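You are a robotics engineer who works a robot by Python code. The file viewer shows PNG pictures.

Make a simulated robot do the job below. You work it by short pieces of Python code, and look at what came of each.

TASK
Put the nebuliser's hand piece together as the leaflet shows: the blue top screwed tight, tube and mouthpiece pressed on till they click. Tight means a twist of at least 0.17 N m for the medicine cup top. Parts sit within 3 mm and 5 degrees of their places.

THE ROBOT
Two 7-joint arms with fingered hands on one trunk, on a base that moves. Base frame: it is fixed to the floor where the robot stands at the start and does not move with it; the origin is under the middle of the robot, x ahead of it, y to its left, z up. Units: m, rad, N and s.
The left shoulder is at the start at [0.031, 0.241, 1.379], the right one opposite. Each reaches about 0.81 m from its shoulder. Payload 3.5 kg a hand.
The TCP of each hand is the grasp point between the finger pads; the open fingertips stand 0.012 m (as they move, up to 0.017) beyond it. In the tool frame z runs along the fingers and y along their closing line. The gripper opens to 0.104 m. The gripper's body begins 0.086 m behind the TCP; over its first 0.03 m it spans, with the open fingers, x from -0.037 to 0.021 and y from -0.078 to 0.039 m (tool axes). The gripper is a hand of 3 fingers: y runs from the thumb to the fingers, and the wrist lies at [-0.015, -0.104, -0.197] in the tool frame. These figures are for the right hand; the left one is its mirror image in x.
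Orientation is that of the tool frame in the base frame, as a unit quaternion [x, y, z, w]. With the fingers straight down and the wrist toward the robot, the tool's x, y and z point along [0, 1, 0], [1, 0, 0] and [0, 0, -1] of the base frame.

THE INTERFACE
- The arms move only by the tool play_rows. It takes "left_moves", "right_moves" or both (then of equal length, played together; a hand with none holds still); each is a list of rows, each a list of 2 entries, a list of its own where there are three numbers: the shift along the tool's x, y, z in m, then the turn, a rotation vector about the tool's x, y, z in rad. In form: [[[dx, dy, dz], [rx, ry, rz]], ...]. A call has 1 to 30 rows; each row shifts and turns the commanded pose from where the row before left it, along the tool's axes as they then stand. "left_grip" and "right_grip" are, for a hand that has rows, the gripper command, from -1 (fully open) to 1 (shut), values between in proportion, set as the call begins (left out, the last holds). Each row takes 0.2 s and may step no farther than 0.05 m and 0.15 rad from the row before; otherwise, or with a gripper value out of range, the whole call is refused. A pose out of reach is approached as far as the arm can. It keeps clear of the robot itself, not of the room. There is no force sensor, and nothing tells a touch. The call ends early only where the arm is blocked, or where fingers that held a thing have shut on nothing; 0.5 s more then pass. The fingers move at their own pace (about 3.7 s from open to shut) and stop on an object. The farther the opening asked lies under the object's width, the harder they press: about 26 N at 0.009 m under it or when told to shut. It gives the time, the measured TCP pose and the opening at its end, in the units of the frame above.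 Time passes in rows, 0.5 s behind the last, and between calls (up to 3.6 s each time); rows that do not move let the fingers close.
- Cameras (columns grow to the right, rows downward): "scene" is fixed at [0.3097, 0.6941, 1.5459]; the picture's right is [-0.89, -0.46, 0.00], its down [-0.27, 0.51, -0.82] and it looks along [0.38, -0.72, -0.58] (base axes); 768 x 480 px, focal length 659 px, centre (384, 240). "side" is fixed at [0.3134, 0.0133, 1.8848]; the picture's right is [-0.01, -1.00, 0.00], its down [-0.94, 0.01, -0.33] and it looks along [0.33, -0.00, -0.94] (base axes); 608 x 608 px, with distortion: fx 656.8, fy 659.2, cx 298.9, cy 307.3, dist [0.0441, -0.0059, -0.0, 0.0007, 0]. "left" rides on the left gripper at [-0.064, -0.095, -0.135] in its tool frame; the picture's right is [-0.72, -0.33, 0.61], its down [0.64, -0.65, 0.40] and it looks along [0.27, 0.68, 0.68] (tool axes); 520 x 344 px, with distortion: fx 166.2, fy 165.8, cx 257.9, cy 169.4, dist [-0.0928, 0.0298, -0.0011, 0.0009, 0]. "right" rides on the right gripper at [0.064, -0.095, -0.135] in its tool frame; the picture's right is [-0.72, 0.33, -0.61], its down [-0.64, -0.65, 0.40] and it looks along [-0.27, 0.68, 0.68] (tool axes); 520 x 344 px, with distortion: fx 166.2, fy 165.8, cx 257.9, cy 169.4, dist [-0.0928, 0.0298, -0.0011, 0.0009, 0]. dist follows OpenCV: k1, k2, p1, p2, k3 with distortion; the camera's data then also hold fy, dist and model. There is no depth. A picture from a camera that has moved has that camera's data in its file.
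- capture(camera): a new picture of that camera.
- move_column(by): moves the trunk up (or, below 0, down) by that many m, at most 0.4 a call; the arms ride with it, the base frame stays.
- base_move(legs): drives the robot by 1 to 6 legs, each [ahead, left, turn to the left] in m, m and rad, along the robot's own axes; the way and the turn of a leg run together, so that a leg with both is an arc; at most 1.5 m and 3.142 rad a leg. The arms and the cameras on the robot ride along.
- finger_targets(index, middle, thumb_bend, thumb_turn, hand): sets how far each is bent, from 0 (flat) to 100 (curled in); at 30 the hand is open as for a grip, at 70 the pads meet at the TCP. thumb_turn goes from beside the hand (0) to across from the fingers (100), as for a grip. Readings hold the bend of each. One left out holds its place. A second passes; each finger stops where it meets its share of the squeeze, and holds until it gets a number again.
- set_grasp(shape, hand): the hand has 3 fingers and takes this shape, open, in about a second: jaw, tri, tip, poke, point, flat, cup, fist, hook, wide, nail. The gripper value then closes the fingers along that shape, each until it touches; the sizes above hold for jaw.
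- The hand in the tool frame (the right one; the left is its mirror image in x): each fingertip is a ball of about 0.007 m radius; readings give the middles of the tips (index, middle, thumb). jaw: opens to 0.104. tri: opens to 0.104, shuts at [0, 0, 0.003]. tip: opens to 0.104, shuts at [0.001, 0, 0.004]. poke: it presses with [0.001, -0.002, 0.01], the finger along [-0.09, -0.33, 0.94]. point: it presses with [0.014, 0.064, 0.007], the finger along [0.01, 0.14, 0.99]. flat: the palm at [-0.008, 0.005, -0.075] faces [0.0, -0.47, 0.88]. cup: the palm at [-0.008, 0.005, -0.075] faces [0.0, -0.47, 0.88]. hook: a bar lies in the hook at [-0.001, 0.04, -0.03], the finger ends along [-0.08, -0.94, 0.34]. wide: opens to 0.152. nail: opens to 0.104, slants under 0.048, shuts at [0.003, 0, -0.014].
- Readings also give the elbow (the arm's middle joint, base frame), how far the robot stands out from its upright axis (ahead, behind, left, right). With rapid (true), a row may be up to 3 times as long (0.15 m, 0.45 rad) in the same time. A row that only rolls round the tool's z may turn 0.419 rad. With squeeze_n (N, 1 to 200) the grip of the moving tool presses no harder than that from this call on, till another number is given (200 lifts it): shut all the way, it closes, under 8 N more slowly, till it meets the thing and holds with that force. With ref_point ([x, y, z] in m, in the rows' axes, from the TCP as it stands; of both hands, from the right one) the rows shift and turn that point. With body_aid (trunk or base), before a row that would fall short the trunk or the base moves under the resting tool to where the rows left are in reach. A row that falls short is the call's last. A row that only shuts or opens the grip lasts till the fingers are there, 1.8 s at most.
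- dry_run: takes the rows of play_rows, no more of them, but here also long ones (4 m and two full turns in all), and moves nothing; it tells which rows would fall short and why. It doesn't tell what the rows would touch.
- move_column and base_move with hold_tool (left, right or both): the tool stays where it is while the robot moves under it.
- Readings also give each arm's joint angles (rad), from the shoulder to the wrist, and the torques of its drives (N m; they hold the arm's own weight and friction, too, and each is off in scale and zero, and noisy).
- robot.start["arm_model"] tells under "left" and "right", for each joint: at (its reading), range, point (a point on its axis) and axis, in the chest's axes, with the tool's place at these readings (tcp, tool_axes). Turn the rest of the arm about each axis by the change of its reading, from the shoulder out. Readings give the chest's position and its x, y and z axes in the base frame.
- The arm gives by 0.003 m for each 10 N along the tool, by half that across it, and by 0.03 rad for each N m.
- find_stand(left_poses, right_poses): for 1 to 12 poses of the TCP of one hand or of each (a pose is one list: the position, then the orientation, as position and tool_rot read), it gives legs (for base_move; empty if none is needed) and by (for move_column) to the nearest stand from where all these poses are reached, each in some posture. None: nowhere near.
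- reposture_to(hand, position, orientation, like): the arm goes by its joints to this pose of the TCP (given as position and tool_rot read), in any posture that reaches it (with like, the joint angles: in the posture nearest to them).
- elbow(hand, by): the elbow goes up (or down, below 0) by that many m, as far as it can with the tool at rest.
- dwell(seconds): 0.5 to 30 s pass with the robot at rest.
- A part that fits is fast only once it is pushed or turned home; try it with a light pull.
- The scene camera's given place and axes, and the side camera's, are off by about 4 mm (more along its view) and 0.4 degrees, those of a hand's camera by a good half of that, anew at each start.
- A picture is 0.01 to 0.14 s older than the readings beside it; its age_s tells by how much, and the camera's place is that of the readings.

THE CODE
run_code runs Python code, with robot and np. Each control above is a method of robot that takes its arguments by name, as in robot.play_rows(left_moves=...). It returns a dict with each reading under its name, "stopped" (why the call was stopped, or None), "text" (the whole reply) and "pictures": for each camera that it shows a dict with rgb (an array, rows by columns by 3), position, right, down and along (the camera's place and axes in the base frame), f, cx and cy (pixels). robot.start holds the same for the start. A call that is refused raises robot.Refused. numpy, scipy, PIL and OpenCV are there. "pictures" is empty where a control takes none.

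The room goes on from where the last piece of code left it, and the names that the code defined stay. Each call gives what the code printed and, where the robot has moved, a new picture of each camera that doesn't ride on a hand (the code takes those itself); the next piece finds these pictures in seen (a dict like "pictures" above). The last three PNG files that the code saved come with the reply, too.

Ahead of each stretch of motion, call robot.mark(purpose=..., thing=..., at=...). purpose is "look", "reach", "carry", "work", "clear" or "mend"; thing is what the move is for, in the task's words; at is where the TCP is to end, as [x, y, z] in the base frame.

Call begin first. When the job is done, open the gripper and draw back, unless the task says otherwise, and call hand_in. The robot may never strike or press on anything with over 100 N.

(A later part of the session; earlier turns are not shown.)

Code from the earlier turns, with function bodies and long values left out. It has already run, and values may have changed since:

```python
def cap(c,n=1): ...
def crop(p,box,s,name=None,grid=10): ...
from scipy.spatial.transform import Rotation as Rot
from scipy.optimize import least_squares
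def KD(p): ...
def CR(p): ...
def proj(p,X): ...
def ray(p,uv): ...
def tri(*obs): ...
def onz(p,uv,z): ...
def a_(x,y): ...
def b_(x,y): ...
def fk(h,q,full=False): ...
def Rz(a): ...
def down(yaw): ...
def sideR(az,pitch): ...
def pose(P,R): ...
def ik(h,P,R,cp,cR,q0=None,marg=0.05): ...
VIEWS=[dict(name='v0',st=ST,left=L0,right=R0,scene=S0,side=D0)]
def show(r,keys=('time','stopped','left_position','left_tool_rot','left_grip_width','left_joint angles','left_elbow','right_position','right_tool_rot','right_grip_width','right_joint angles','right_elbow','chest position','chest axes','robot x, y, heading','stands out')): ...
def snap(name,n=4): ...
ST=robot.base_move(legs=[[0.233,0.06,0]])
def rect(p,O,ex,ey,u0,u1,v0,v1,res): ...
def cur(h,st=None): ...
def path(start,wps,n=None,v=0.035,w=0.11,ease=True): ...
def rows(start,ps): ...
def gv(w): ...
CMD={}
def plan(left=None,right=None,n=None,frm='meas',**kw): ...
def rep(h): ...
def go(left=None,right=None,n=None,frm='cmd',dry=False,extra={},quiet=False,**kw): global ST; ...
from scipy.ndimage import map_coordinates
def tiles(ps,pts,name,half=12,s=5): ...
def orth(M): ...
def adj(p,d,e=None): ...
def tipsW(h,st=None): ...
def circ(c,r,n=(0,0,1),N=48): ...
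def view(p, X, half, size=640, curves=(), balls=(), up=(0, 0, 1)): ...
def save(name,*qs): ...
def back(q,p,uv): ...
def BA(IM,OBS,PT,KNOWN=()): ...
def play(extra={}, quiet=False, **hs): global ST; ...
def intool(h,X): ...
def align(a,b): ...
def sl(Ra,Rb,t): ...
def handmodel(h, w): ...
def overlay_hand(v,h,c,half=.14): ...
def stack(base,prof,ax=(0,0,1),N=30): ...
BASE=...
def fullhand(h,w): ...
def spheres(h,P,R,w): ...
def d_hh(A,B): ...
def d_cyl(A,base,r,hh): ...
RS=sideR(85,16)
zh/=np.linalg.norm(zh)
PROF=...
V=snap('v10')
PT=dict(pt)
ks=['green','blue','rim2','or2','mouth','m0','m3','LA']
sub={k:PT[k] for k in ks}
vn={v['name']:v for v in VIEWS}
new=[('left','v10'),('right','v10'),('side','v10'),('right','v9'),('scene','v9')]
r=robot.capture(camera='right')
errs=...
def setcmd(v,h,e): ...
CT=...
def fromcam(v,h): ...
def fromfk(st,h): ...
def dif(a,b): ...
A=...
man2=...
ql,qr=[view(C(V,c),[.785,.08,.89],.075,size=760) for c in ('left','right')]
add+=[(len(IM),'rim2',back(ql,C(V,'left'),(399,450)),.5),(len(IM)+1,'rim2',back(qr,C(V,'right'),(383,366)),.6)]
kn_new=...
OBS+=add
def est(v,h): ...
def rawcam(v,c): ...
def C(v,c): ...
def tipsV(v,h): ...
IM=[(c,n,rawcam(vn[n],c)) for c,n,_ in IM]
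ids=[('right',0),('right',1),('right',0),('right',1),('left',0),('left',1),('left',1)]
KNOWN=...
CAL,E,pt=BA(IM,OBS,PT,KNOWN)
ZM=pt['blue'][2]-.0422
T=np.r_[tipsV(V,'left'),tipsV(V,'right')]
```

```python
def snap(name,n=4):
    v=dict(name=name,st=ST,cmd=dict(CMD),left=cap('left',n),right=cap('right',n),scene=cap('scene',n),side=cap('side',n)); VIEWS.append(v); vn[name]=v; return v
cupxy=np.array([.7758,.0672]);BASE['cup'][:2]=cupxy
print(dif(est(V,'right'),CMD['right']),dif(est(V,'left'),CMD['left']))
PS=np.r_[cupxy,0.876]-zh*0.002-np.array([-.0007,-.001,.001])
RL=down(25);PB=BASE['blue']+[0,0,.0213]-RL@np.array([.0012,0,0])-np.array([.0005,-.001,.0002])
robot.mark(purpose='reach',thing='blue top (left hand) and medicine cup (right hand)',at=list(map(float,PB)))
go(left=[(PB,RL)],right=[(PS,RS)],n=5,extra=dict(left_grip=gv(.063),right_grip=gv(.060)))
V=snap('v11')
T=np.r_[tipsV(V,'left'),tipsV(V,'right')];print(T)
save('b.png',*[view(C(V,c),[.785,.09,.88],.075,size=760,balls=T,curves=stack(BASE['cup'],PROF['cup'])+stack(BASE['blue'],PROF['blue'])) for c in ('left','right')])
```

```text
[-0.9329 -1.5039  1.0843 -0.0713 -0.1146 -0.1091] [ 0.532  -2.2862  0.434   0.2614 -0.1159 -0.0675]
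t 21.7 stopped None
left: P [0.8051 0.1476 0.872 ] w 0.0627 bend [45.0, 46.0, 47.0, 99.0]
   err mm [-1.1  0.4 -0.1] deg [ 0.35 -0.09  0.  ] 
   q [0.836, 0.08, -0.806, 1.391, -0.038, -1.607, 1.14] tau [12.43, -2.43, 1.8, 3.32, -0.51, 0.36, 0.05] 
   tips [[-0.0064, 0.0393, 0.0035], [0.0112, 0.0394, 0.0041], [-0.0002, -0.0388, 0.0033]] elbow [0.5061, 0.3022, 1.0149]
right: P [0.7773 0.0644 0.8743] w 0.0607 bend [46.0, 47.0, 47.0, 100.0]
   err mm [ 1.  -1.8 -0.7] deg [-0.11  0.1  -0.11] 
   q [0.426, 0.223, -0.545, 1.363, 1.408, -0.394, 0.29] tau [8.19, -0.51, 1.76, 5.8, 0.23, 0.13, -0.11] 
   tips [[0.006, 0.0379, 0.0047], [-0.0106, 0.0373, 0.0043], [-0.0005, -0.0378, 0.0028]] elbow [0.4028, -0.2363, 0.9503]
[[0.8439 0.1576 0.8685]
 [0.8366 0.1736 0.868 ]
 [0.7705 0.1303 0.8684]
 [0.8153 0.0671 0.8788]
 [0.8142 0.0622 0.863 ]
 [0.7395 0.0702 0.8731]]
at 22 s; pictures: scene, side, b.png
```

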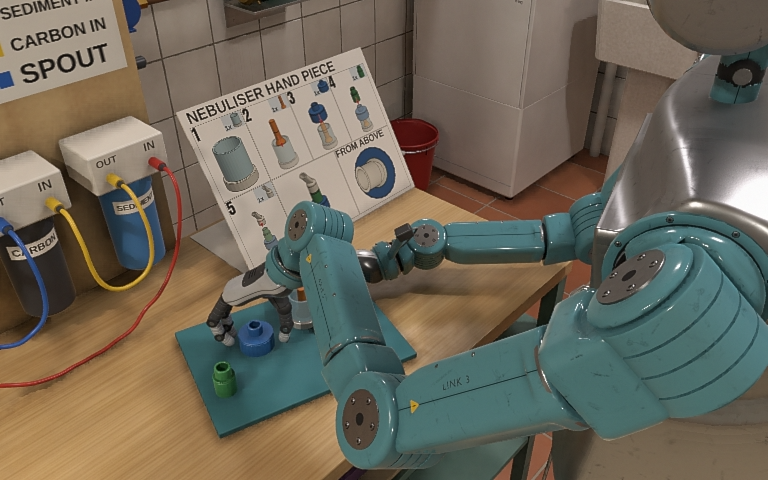

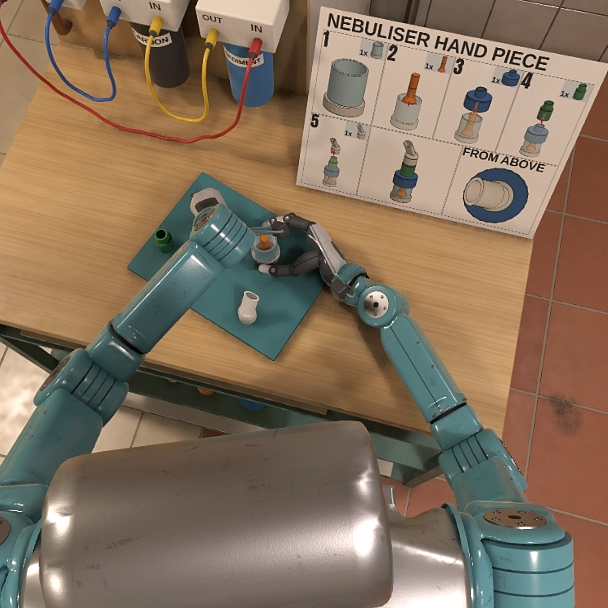

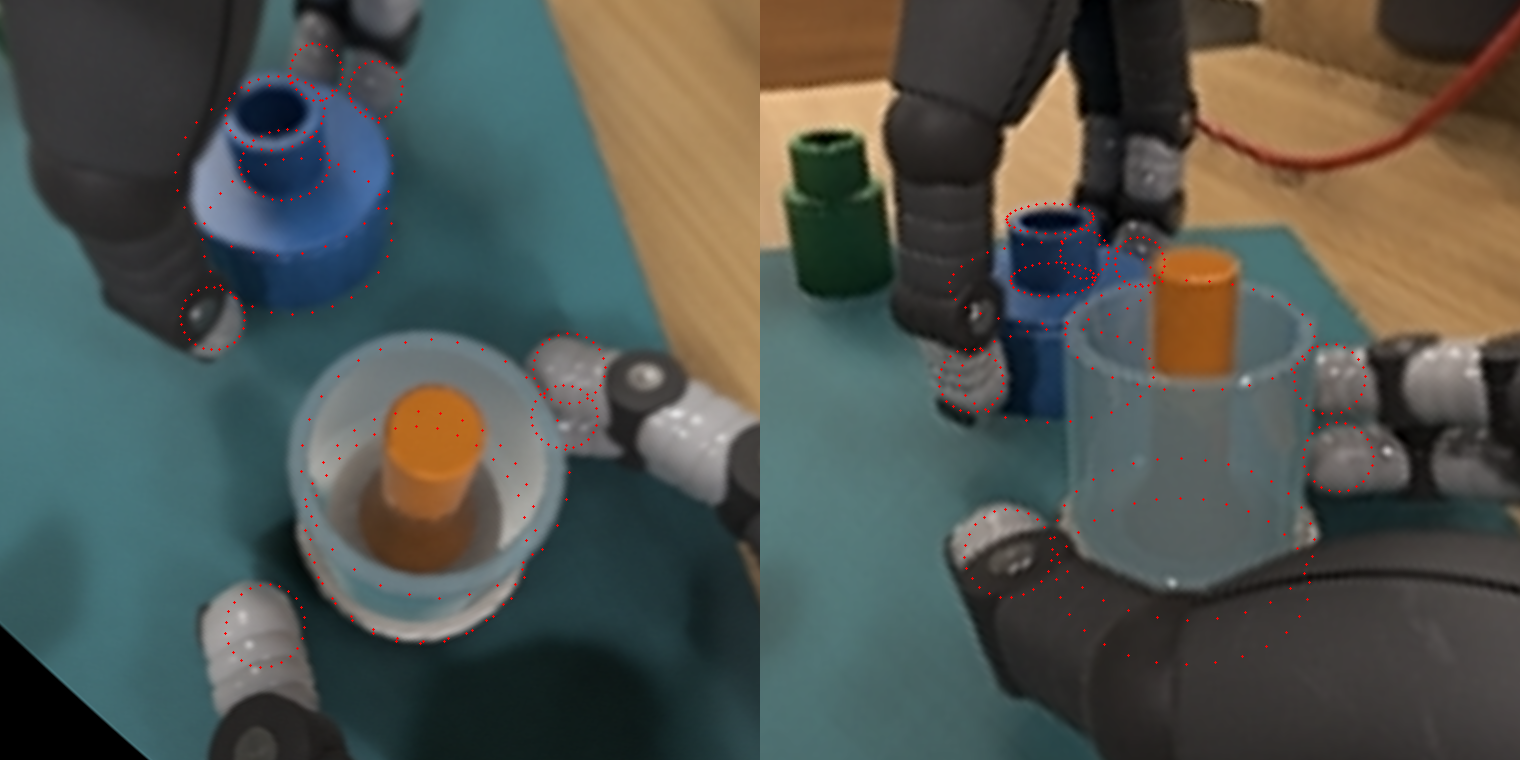

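```python
PS=PS+zh*.002+[-.0005,0,.0005]
robot.mark(purpose='reach',thing='medicine cup',at=list(map(float,PS)))
play(right=[(PS,RS)]*4,extra=dict(right_grip=1,squeeze_n=16))
robot.mark(purpose='reach',thing='blue top',at=list(map(float,PB)))
play(left=[(PB,RL)],extra=dict(left_grip=1,squeeze_n=10))
V=snap('v12')
T=np.r_[tipsV(V,'left'),tipsV(V,'right')];print(T);rep('right')
save('b.png',*[view(C(V,c),[.785,.09,.88],.075,size=760,balls=T,curves=stack(BASE['cup'],PROF['cup'])+stack(BASE['blue'],PROF['blue'])) for c in ('left','right')])
save('a.png',*[view(C(V,c),[.785,.1,.88],.085,size=760,curves=stack(BASE['cup'],PROF['cup'])+stack(BASE['blue'],PROF['blue'])) for c in ('scene','side')])
```

```text
t 22.9 stopped None
right: P [0.7771 0.0669 0.8759] w 0.0386 bend [58.0, 55.0, 52.0, 100.0]
   err mm [ 1.1 -1.3  0.4] deg [-0.11  0.    0.02] 
   q [0.424, 0.222, -0.546, 1.368, 1.395, -0.393, 0.304] tau [7.78, -0.04, 1.52, 5.84, 0.12, 0.11, -0.07] 
   tips [[0.0066, 0.0222, 0.0041], [-0.0109, 0.0254, 0.0037], [0.0006, -0.0317, 0.0027]] elbow [0.4052, -0.234, 0.9489]
t 24.3 stopped None
left: P [0.8052 0.1475 0.8723] w 0.0435 bend [53.0, 53.0, 52.0, 100.0]
   err mm [-1.   0.3  0.2] deg [ 0.29 -0.18 -0.25] 
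   q [0.836, 0.08, -0.806, 1.391, -0.038, -1.607, 1.14] tau [12.5, -2.04, 1.91, 3.28, -0.45, 0.36, 0.04] 
   tips [[-0.0062, 0.0294, 0.0041], [0.0109, 0.0295, 0.0042], [-0.0007, -0.0298, 0.0028]] elbow [0.5061, 0.3022, 1.0149]
[[0.835  0.1535 0.868 ]
 [0.8279 0.1691 0.868 ]
 [0.779  0.1336 0.8691]
 [0.7982 0.0699 0.8793]
 [0.801  0.0648 0.8649]
 [0.7486 0.0715 0.8751]]
right: P [0.7771 0.0669 0.8761] w 0.0361 bend [59.0, 56.0, 55.0, 100.0]
   err mm [ 1.1 -1.3  0.6] deg [-0.11  0.    0.02] 
   q [0.424, 0.222, -0.546, 1.37, 1.395, -0.393, 0.302] tau [7.13, 0.22, 1.31, 5.62, 0.1, 0.08, -0.1] 
   tips [[0.0048, 0.0212, 0.0041], [-0.0104, 0.0244, 0.0035], [0.0, -0.0283, 0.0026]] elbow [0.4052, -0.234, 0.9489]
at 24 s; pictures: scene, side, b.png, a.png
```

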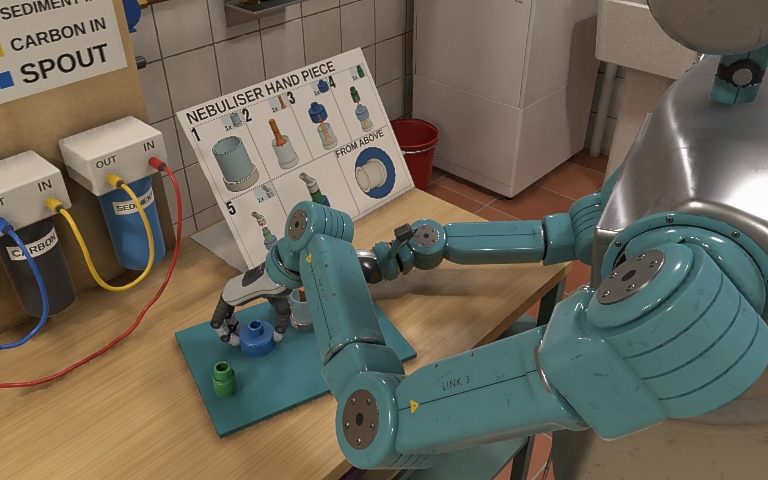

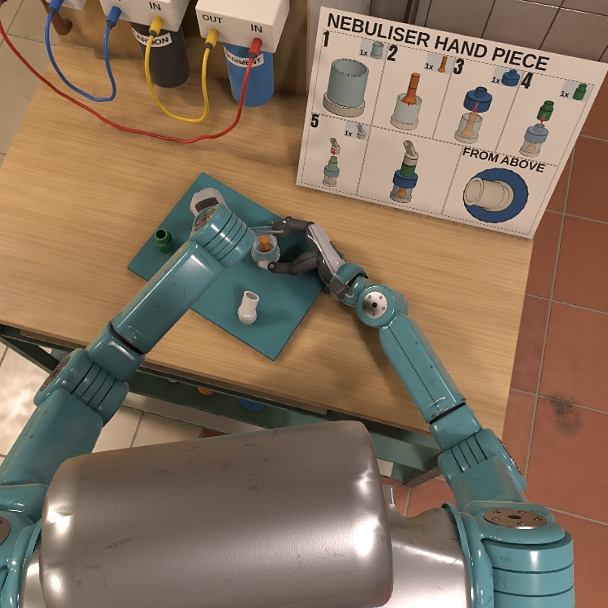

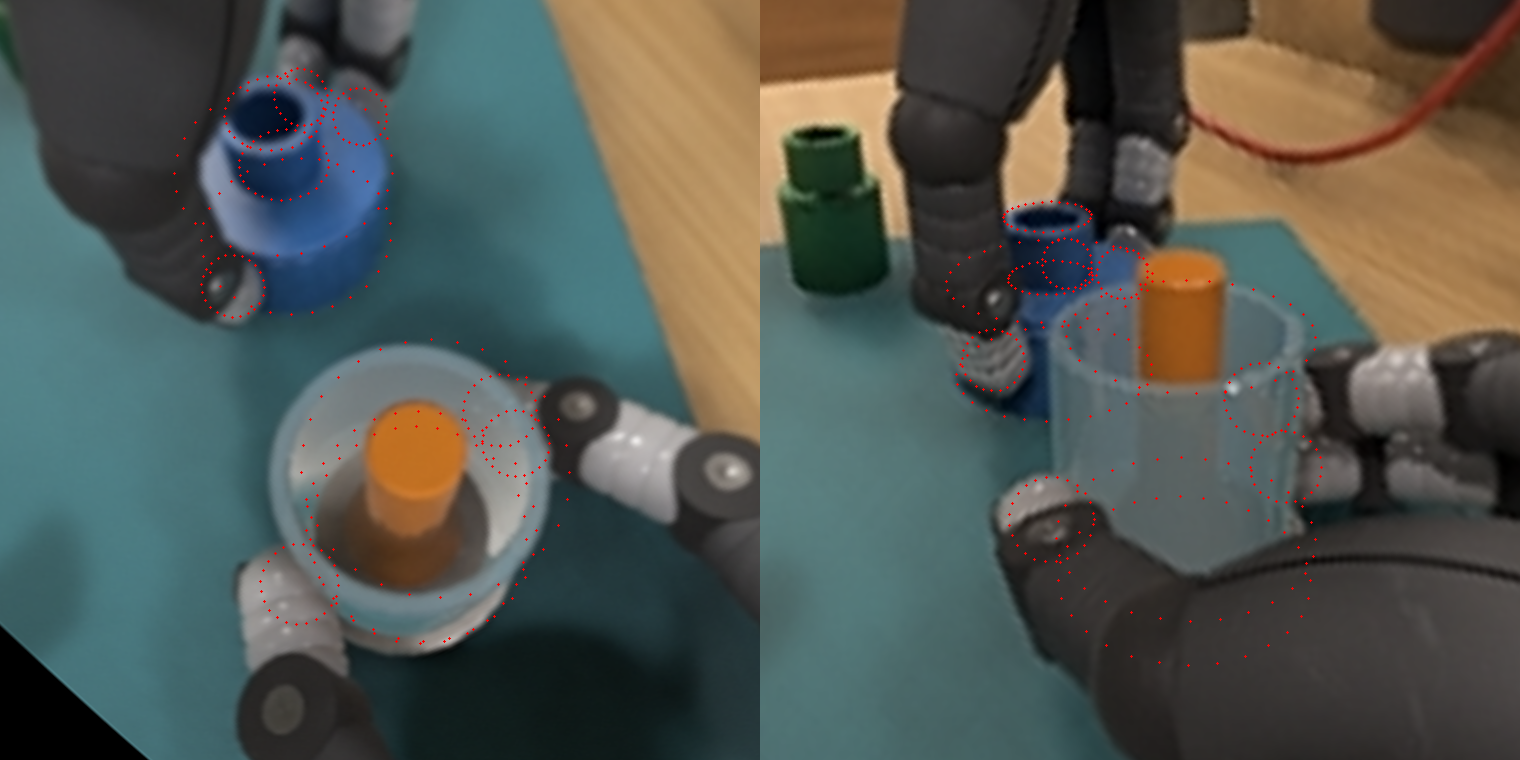

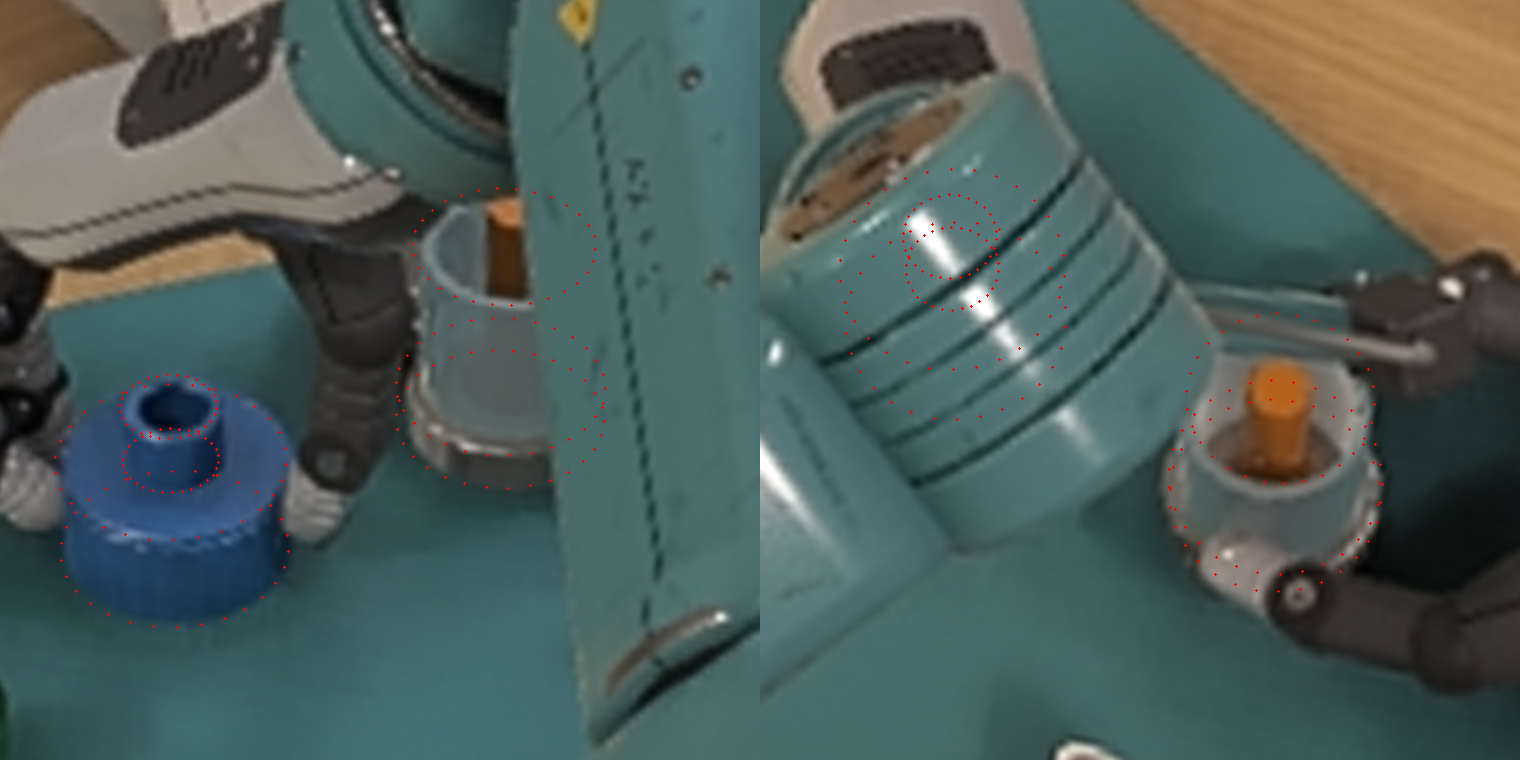

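```python
MOD={'cup':[('c',.052,.0207,'all'),('c',.052,.0178,'all'),('c',.0632,.0067,'far'),('s',.053,.063,.0067),('s',.018,.050,.0207),('c',.002,.024,'near'),('s',.003,.011,.024)],
'cuplow':[('s',.016,.034,.0207),('c',.002,.024,'near'),('s',.003,.011,.024)],
'blue':[('c',.0422,.0075,'all'),('c',.0005,.0255,'near'),('c',.0258,.0255,'far'),('s',.001,.025,.0257),('s',.028,.041,.0105)],
'green':[('c',.0457,.008,'all'),('c',.0457,.0108,'far'),('c',.001,.0148,'near'),('s',.002,.029,.0150),('s',.033,.045,.011)],
'mouth':[('c',.001,.0148,'near'),('s',.002,.020,.0149)]}
def armspheres(v,h):
    st=v['st'];_,_,pts,_=fk(h,st[h+'_joint angles'],True);cR=orth(np.array(st['chest axes']).T);pts=np.array(st['chest position'])+pts@cR.T
    o=[np.r_[pts[a]*(1-t)+pts[b]*t,r] for a,b,r in((4,5,.04),(3,4,.05),(1,3,.055)) for t in np.linspace(0,1,12)]
    return np.r_[np.array(o),spheres(h,*est(v,h),st[h+'_grip_width']+.002)]
def occl(p,X,S):
    d=X-p['position'];L=np.linalg.norm(d,axis=1);d/=L[:,None];c=S[:,:3]-p['position'];t=d@c.T;keep=np.linalg.norm(c,axis=1)>S[:,3]+.012
    dist=np.sqrt(np.maximum((c**2).sum(1)[None]-t*t,0));return ((dist<S[:,3]+.001)&(t>0)&(t<L[:,None])&keep).any(1)
def samples(mod,b,ax,p,N=40):
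    e=p['position']-b;e-=ax*(e@ax);D=np.linalg.norm(e);e/=D;g=np.cross(ax,e);X=[];T=[]
    for m in mod:
        if m[0]=='c':
            t={'all':np.linspace(0,2*np.pi,N,endpoint=False),'near':np.linspace(-1.3,1.3,N//2),'far':np.pi+np.linspace(-1.5,1.5,N//2)}[m[3]]
            X.append(b+ax*m[1]+m[2]*(np.cos(t)[:,None]*e+np.sin(t)[:,None]*g));T.append(-np.sin(t)[:,None]*e+np.cos(t)[:,None]*g)
        else:
            a=np.arccos(min(m[3]/D,.99));z=np.linspace(m[1],m[2],max(3,int((m[2]-m[1])/.002)))
            for s in(-1,1): X.append(b+z[:,None]*ax+m[3]*(np.cos(a)*e+s*np.sin(a)*g));T.append(np.tile(ax,(len(z),1)))
    return np.vstack(X),np.vstack(T)
def fit(v,mod,b,ax=(0,0,1),cams=('left','right','scene','side'),fixz=False,name=None,extra=None,half=.045,zc=.025,tiltsd=.1,rng0=.003):
    mod=MOD[mod] if isinstance(mod,str) else mod
    b0=np.array(b,float);ax0=np.array(ax,float)/ax[2];ps=[C(v,c) for c in cams];S=np.r_[armspheres(v,'left'),armspheres(v,'right')]
    if extra is not None: S=np.r_[S,extra]
    def un(x):
        a=ax0+np.r_[x[3:5]*.01,0];a/=np.linalg.norm(a);return b0+x[:3]*.001,a
    x=np.zeros(5+3*len(ps))
    for rng in (rng0,.002,.0015,.0015):
        b,a=un(x);data=[]
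        for i,p in enumerate(ps):
            X,T=samples(mod,b+x[5+3*i:8+3*i]*.0005,a,p);uv=proj(p,X);d=X-p['position'];n3=np.cross(T,d);n3/=np.linalg.norm(n3,axis=1)[:,None]
            s=np.linspace(-rng-.0004,rng+.0004,41);U=proj(p,(X[:,None]+s[None,:,None]*n3[:,None]).reshape(-1,3))
            pr=np.stack([map_coordinates(p['rgb'][...,k].astype(float),[U[:,1],U[:,0]],order=3) for k in range(3)],-1).reshape(len(X),41,3)
            g=np.linalg.norm(np.gradient(pr,s*1000,axis=1),axis=2);k=(g*np.exp(-.5*(s/rng/1.2)**2)).argmax(1)
            for _ in range(4):
                kk=np.clip(k,1,39);r_=np.arange(len(k));k=np.where(g[r_,kk+1]>g[r_,kk],kk+1,np.where(g[r_,kk-1]>g[r_,kk],kk-1,kk))
            H_,W_=p['rgb'].shape[:2]
            ok=(k>0)&(k<40)&(g[np.arange(len(k)),k]>5)&~occl(p,X,S)&(uv[:,0]>3)&(uv[:,1]>3)&(uv[:,0]<W_-4)&(uv[:,1]<H_-4)
            data.append((X+s[k][:,None]*n3,n3,ok))
        def f(x):
            b,a=un(x);r=[x[5:]*2,x[3:5]*.01/tiltsd*2,[x[2]*(20 if fixz else .1)],x[:2]*.1]
            for i,(p,(Y,n3,ok)) in enumerate(zip(ps,data)):
                X,_=samples(mod,b+x[5+3*i:8+3*i]*.0005,a,p);e=((X-Y)*n3).sum(1)[ok]/.0004;r.append(np.sign(e)*np.sqrt(np.log1p(e*e/2)*2))
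            return np.concatenate(r)
        sol=least_squares(f,x);x=sol.x
    b,a=un(x);sd=2*np.sqrt(np.diag(np.linalg.inv(sol.jac.T@sol.jac)))
    print('base',b,'tilt deg',np.degrees(a[:2]).round(2),'sd',sd[:3].round(1),np.degrees(sd[3:5]*.01).round(1),'n',[int(d[2].sum()) for d in data])
    if name:
        qs=[]
        for i,(p,(Y,n3,ok)) in enumerate(zip(ps,data)):
            X,_=samples(mod,b+x[5+3*i:8+3*i]*.0005,a,p);q=view(p,b+a*zc,half,size=1560//len(ps) if len(ps)>2 else 640,curves=[X[ok]] if ok.any() else []);qs.append(q)
        save(name,*qs)
    return b,a
for n in('v10','v11'):
    fit(vn[n],'cup',BASE['cup']);fit(vn[n],'blue',BASE['blue'],extra=np.array([[*cupxy,z,.021] for z in(.87,.885,.9)]))
cb,ca=fit(V,'cup',BASE['cup']+[-.003,0,0],name='a.png')
bb,ba=fit(V,'blue',BASE['blue'],extra=np.array([[*cb[:2],z,.021] for z in(.87,.885,.9)]),name='b.png')
```

```text
base [0.7752 0.0677 0.8524] tilt deg [ 0.01 -0.04] sd [0.3 0.3 0.4] [0.2 0.2] n [152, 145, 38, 160]
base [0.8065 0.148  0.8512] tilt deg [-0.61 -0.63] sd [0.4 0.4 0.4] [0.3 0.4] n [93, 77, 114, 0]
base [0.7753 0.0675 0.8519] tilt deg [-0.07 -0.05] sd [0.4 0.3 0.4] [0.3 0.2] n [155, 138, 47, 58]
base [0.8066 0.1479 0.8507] tilt deg [-0.61 -0.53] sd [0.5 0.4 0.4] [0.4 0.5] n [63, 48, 115, 0]
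base [0.7721 0.0675 0.8524] tilt deg [-0.36  0.03] sd [0.4 0.3 0.4] [0.3 0.2] n [140, 131, 63, 67]
base [0.8051 0.1478 0.851 ] tilt deg [-0.04 -0.69] sd [0.5 0.5 0.4] [0.5 0.5] n [60, 37, 98, 0]
at 24 s; pictures: a.png, b.png
```

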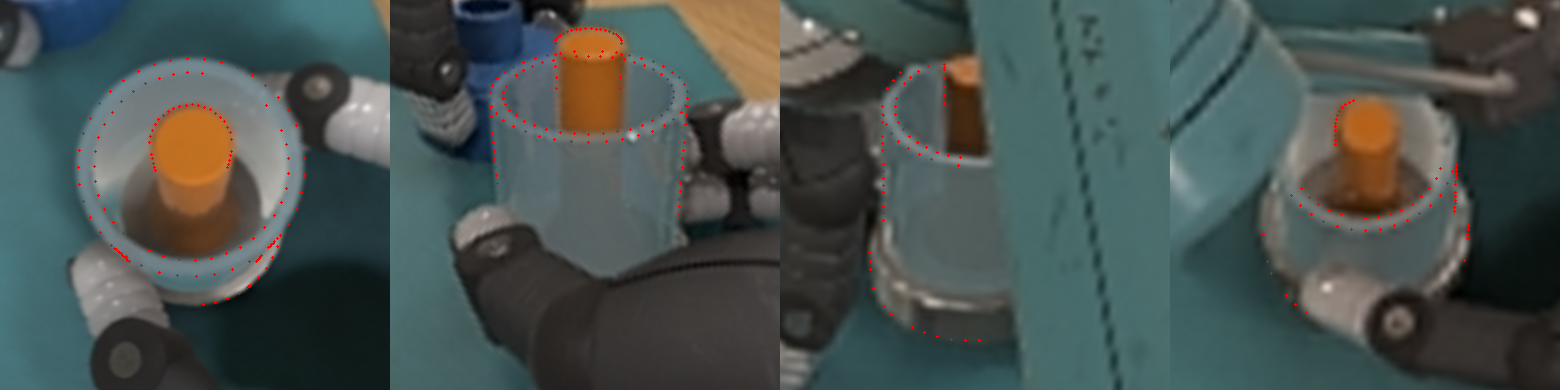

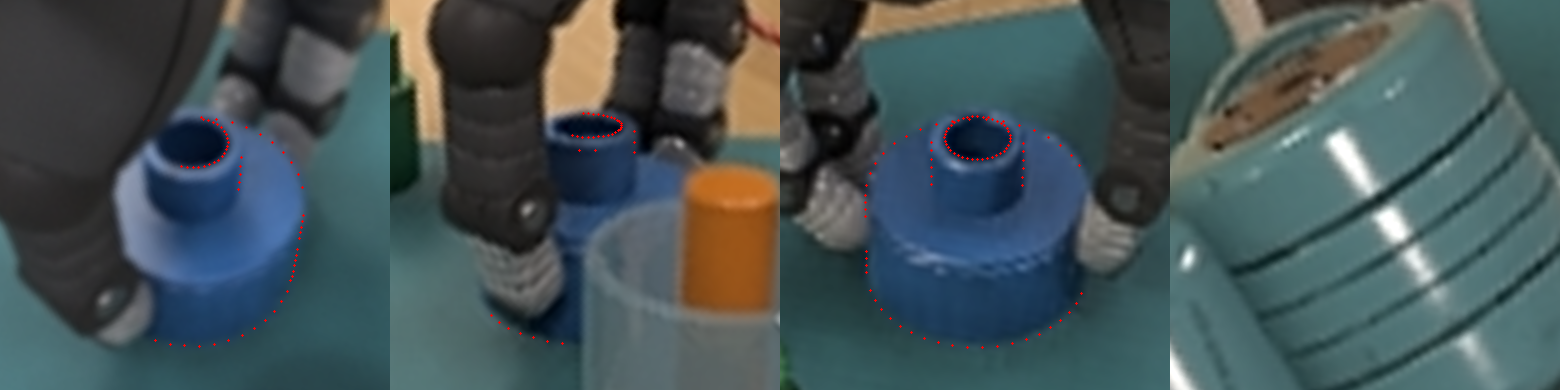

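```python
Pm,Rm=est(V,'left');bt=Rm.T@(np.r_[bb[:2]+ba[:2]*.02,ZM]-Pm);print(bt)
RL2=down(30)
tb=np.array([.7719,.0675,.9085]);PL=tb-RL2@bt
w=[(PB+[0,0,.03],RL),(PB+[-.008,-.02,.071],sl(RL,RL2,.3)),(PL+[.004,.009,.013],RL2),(PL,RL2)]
A=spheres('right',*est(V,'right'),.04)
for P_,R_ in path(CMD['left'],w,n=11):
    c=P_+R_@bt;print(c,round(np.linalg.norm(c[:2]-tb[:2]),4),round(d_hh(A,spheres('left',P_,R_,.048)),3))
robot.mark(purpose='carry',thing='blue top',at=list(map(float,PL)))
go(left=w,n=11)
V=snap('v13')
Pm,Rm=est(V,'left');print(Pm+Rm@bt)
def bluesph(b,a=(0,0,1)): return np.array([[*(b+np.array(a)*z+[.017*np.cos(t),.017*np.sin(t),0]),.0105] for z in(.006,.02) for t in np.linspace(0,6.28,16)]+[[*(b+np.array(a)*.013),.016]])
bb,ba=fit(V,'blue',Pm+Rm@bt,name='b.png',zc=0,half=.06)
cb2,ca2=fit(V,'cup',cb,extra=bluesph(bb),name='a.png',zc=.04,half=.06)
```

```text
[ 0.0009 -0.0003  0.021 ]
[0.8055 0.148  0.8593] 0.0872 0.046
[0.8055 0.148  0.8707] 0.0872 0.05
[0.8054 0.1478 0.8842] 0.087 0.055
[0.8037 0.1434 0.9021] 0.0823 0.06
[0.8001 0.1343 0.9183] 0.0725 0.063
[0.7957 0.1235 0.9221] 0.0609 0.059
[0.7891 0.1077 0.922 ] 0.0437 0.051
[0.7821 0.0911 0.9218] 0.0257 0.045
[0.7768 0.0786 0.9216] 0.0121 0.038
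[0.7737 0.0715 0.9168] 0.0044 0.03
[0.7719 0.0675 0.9085] 0.0 0.02
t 26.9 stopped None
left: P [0.7737 0.0643 0.9308] w 0.0428 bend [54.0, 54.0, 53.0, 100.0]
   err mm [ 1.1 -2.6  1.3] deg [ 0.1  -0.06 -0.26] 
   q [1.03, -0.049, -1.026, 1.382, 0.098, -1.861, 1.417] tau [12.54, -3.48, 2.77, 2.56, -0.5, 0.24, 0.05] 
   tips [[-0.0063, 0.0284, 0.0042], [0.0115, 0.0282, 0.0034], [-0.0007, -0.0298, 0.0028]] elbow [0.535, 0.2584, 1.0604]
[0.7731 0.0655 0.9094]
base [0.7725 0.0659 0.9092] tilt deg [-1.05  0.41] sd [0.4 0.4 0.4] [0.4 0.5] n [57, 66, 94, 0]
base [0.7717 0.0674 0.8508] tilt deg [ 1.31 -1.44] sd [0.6 0.5 0.6] [0.8 0.8] n [22, 32, 42, 0]
at 27 s; pictures: scene, side, b.png, a.png
```

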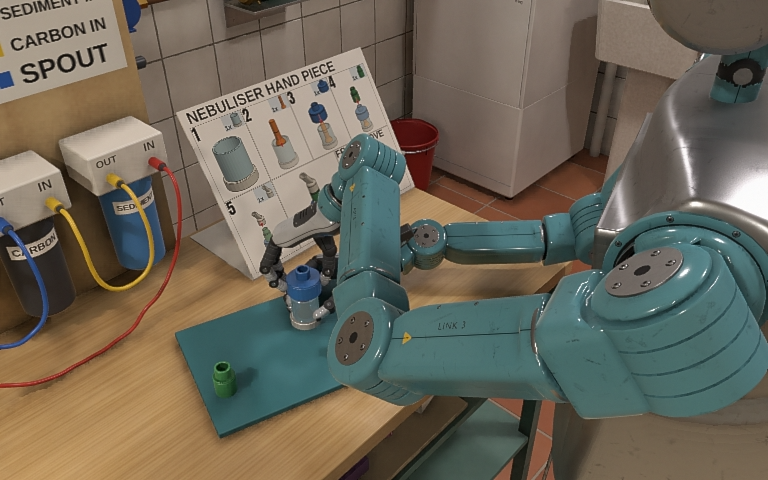

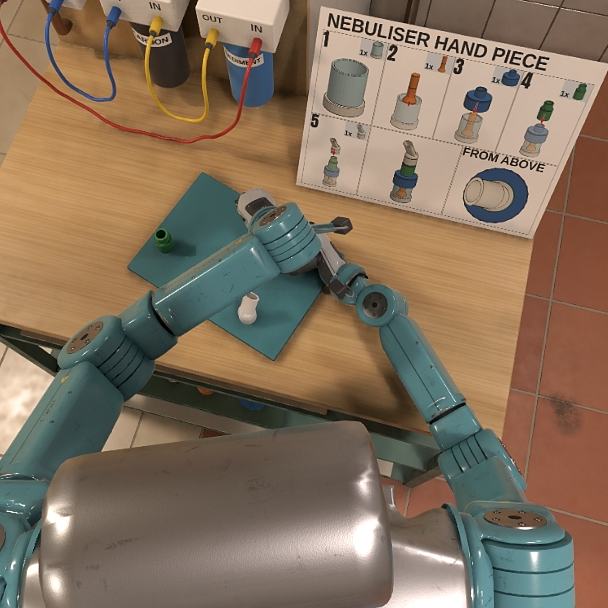

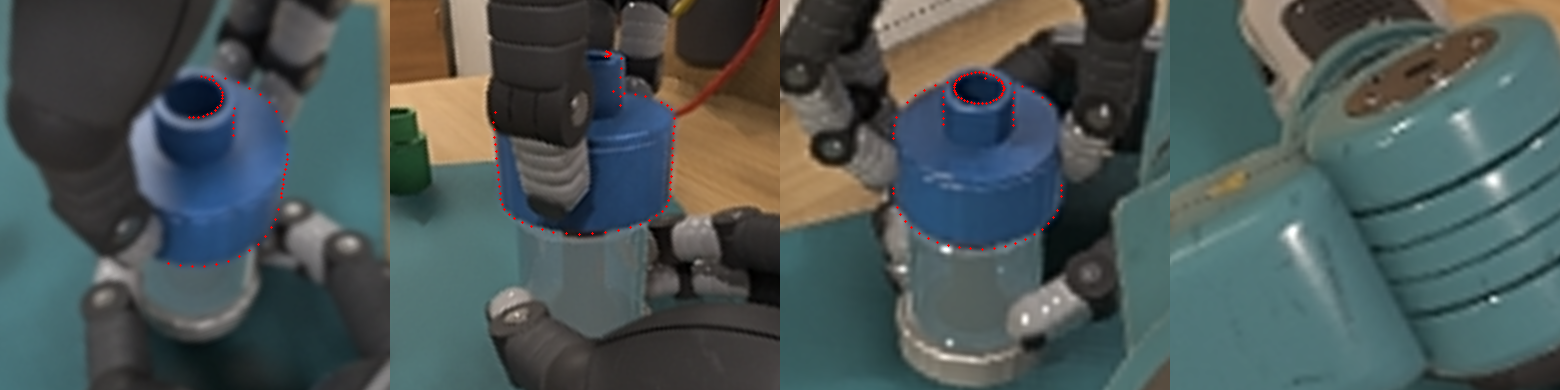

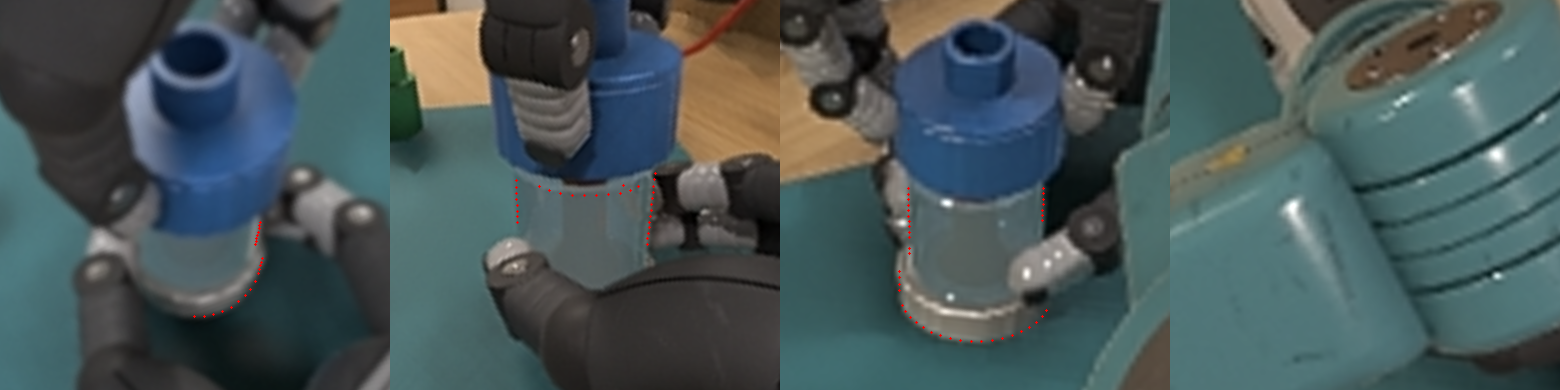

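```python
PL2=PL+[-.0007,.0013,-.010]
robot.mark(purpose='carry',thing='blue top',at=list(map(float,PL2)))
play(left=[(PL+[-.0007,.0013,dz],RL2) for dz in(-.002,-.005,-.008,-.010)])
V=snap('v14')
Pm,Rm=est(V,'left');print(Pm+Rm@bt)
bb,ba=fit(V,'blue',Pm+Rm@bt,name='b.png',zc=0,half=.06,cams=('left','right','scene'))
cb2,ca2=fit(V,'cuplow',cb,extra=bluesph(bb),fixz=True,tiltsd=.01)
rep('right')
def screw(c,z0,z1,y0,y1,n,off):
    u=np.arange(1,n+1)/n;u=.6*u+.4*(3*u*u-2*u**3)
    return [(np.r_[c[:2],z0+(z1-z0)*t]-down(y0+(y1-y0)*t)@np.r_[off[:2],0],down(y0+(y1-y0)*t)) for t in u]
print(robot.dry_run(left_moves=rows(CMD['left'],screw(tb,PL2[2],PL2[2],30,-120,20,bt)))['text'])
```

```text
t 27.9 stopped None
left: P [0.772  0.0663 0.9227] w 0.0428 bend [54.0, 54.0, 53.0, 100.0]
   err mm [ 0.1 -1.9  3.2] deg [ 0.03 -0.41 -0.26] 
   q [1.052, -0.019, -1.086, 1.386, 0.154, -1.84, 1.47] tau [10.89, -2.52, 2.26, 2.34, -0.06, 0.05, 0.02] 
   tips [[-0.0069, 0.028, 0.0034], [0.0115, 0.0282, 0.0034], [-0.0007, -0.0298, 0.0028]] elbow [0.5366, 0.2682, 1.0596]
[0.7719 0.0675 0.9013]
base [0.7718 0.0672 0.9015] tilt deg [-1.53  0.97] sd [0.4 0.4 0.4] [0.5 0.5] n [58, 65, 89]
base [0.7716 0.0672 0.8524] tilt deg [0.14 0.  ] sd [0.5 0.4 0.1] [0.5 0.5] n [17, 10, 29, 0]
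right: P [0.7768 0.0668 0.8761] w 0.036 bend [59.0, 56.0, 55.0, 100.0]
   err mm [ 0.8 -1.4  0.6] deg [-0.11  0.    0.02] 
   q [0.424, 0.222, -0.546, 1.37, 1.395, -0.393, 0.302] tau [7.51, -0.14, 1.62, 5.35, 0.2, 0.15, -0.11] 
   tips [[0.0048, 0.0212, 0.0041], [-0.0104, 0.0244, 0.0035], [0.0, -0.0283, 0.0026]] elbow [0.4016, -0.235, 0.9513]
every row is in reach
left fingertips at the last pose, as now bent (base frame): [[0.752, 0.046, 0.916], [0.767, 0.037, 0.916], [0.787, 0.093, 0.917]]
at 28 s; pictures: scene, side, b.png
```

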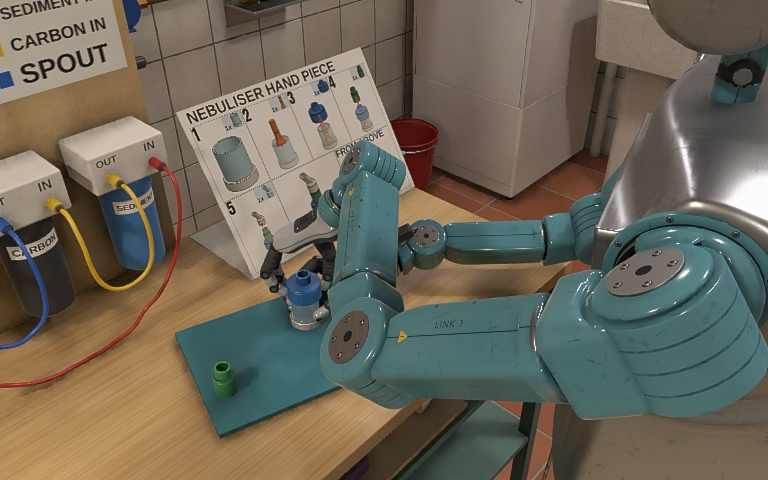

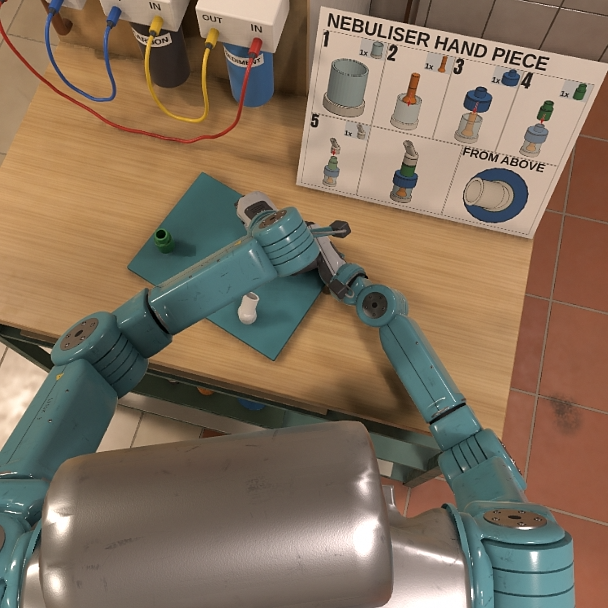

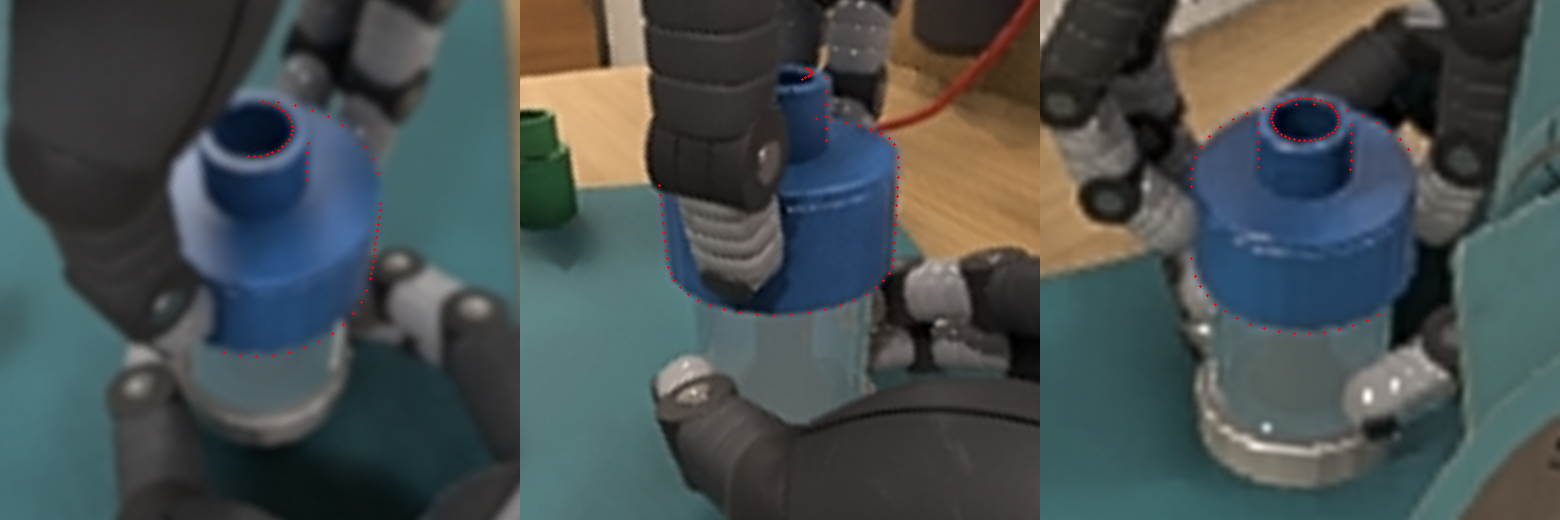

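```python
def stroke(c0,c1,y0,y1,n,off=bt,lift=0):
    u=np.arange(1,n+1)/n;u=.7*u+.3*(3*u*u-2*u**3);c0=np.array(c0);c1=np.array(c1)
    return [(c0+(c1-c0)*t+[0,0,lift*min(1,np.sin(np.pi*t)*2)]-down(y0+(y1-y0)*t)@np.r_[off[:2],0],down(y0+(y1-y0)*t)) for t in u]
def cen(): return CMD['left'][0]+CMD['left'][1]@np.r_[bt[:2],0]
c1=np.array([.7717,.0678,PL2[2]-.0008])
robot.mark(purpose='work',thing='blue top',at=list(map(float,c1)))
play(left=stroke(cen(),c1,30,-105,19))
def status(n):
    global V,bb,ba,cb2
    V=snap(n);Pm,Rm=est(V,'left');print('by hand',Pm+Rm@bt,'chest',ST['chest position'])
    bb,ba=fit(V,'blue',bb,name='b.png',zc=0,half=.06)
    cb2,ca2=fit(V,'cuplow',cb2,extra=bluesph(bb),fixz=True,tiltsd=.01);rep('right')
status('v15')
```

```text
t 32.2 stopped None
left: P [0.771  0.0672 0.9199] w 0.0429 bend [54.0, 54.0, 54.0, 100.0]
   err mm [ 0.3 -0.5  1.2] deg [-0.13 -0.1  -0.17] 
   q [1.269, 0.105, -1.047, 0.843, 1.567, -1.403, -1.262] tau [16.2, -1.76, 3.3, 3.14, 1.12, 0.25, 0.09] 
   tips [[-0.0063, 0.0286, 0.0044], [0.0115, 0.0282, 0.0034], [-0.0007, -0.0298, 0.0028]] elbow [0.5731, 0.304, 1.1204]
by hand [0.7723 0.067  0.8989] chest [0.2686, 0.0589, 1.2294]
base [0.7728 0.0667 0.898 ] tilt deg [0.63 0.11] sd [0.4 0.4 0.5] [0.4 0.5] n [59, 58, 0, 58]
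base [0.773  0.0678 0.8524] tilt deg [ 0.03 -0.07] sd [0.5 0.4 0.1] [0.6 0.6] n [22, 10, 0, 12]
right: P [0.7765 0.0657 0.8756] w 0.036 bend [60.0, 57.0, 55.0, 100.0]
   err mm [ 0.5 -2.5  0.1] deg [-0.11  0.    0.02] 
   q [0.424, 0.222, -0.546, 1.372, 1.391, -0.393, 0.309] tau [6.89, 0.0, 1.0, 4.74, -0.01, -0.1, -0.16] 
   tips [[0.0048, 0.0212, 0.0041], [-0.0114, 0.024, 0.0025], [-0.0005, -0.0288, 0.0033]] elbow [0.4016, -0.235, 0.9513]
at 32 s; pictures: scene, side, b.png
```

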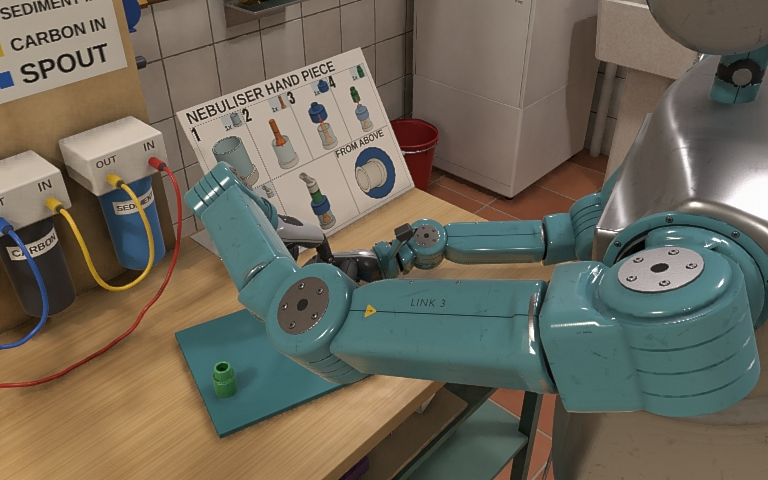

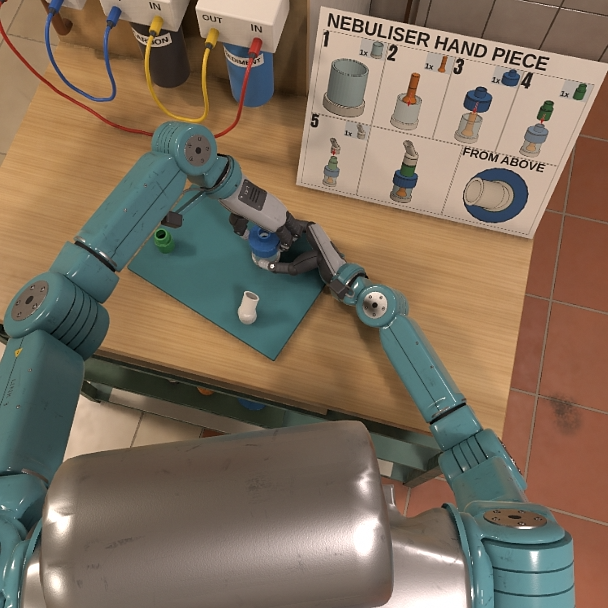

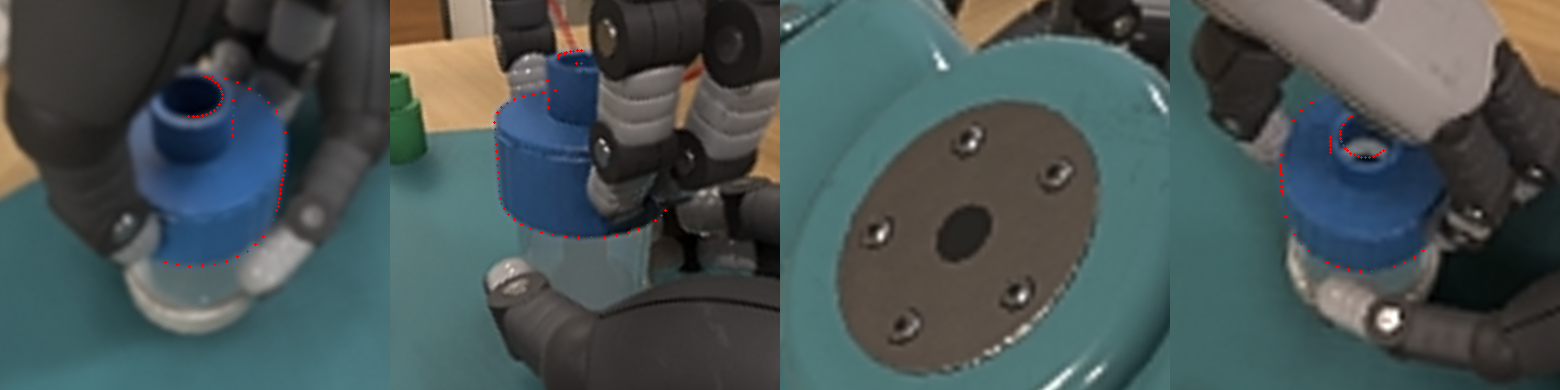

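```python
c2=np.array([.7724,.0682,.9192])
robot.mark(purpose='work',thing='blue top',at=list(map(float,c2)))
play(left=[CMD['left']]*2+stroke(cen(),c2,-105,30,19,lift=.003),extra=dict(left_grip=gv(.062)))
status('v16')
```

```text
t 37.6 stopped None
left: P [0.7733 0.0682 0.9201] w 0.062 bend [47.0, 46.0, 46.0, 100.0]
   err mm [0.2 0.6 0.9] deg [-0.26  0.02 -0.  ] 
   q [1.07, -0.009, -1.112, 1.381, 0.194, -1.829, 1.496] tau [13.37, -3.1, 2.91, 2.29, -0.48, 0.01, 0.06] 
   tips [[-0.0059, 0.0377, 0.0037], [0.0111, 0.0385, 0.0046], [-0.0001, -0.039, 0.0031]] elbow [0.543, 0.2708, 1.0665]
by hand [0.7725 0.0683 0.899 ] chest [0.2686, 0.0587, 1.2296]
base [0.7728 0.0684 0.8976] tilt deg [-1.8  -0.28] sd [0.5 0.4 0.4] [0.4 0.5] n [62, 54, 91, 0]
base [0.7717 0.0678 0.8524] tilt deg [ 0.1  -0.04] sd [0.5 0.4 0.1] [0.6 0.6] n [15, 8, 26, 0]
right: P [0.7764 0.0661 0.8751] w 0.0358 bend [59.0, 57.0, 55.0, 100.0]
   err mm [ 0.4 -2.1 -0.4] deg [-0.11  0.    0.02] 
   q [0.424, 0.22, -0.546, 1.368, 1.396, -0.393, 0.302] tau [7.96, 0.0, 1.54, 6.11, 0.24, 0.19, -0.12] 
   tips [[0.0076, 0.0207, 0.0036], [-0.0109, 0.0252, 0.0026], [-0.0005, -0.0288, 0.0033]] elbow [0.4048, -0.2309, 0.953]
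at 38 s; pictures: scene, side, b.png
```

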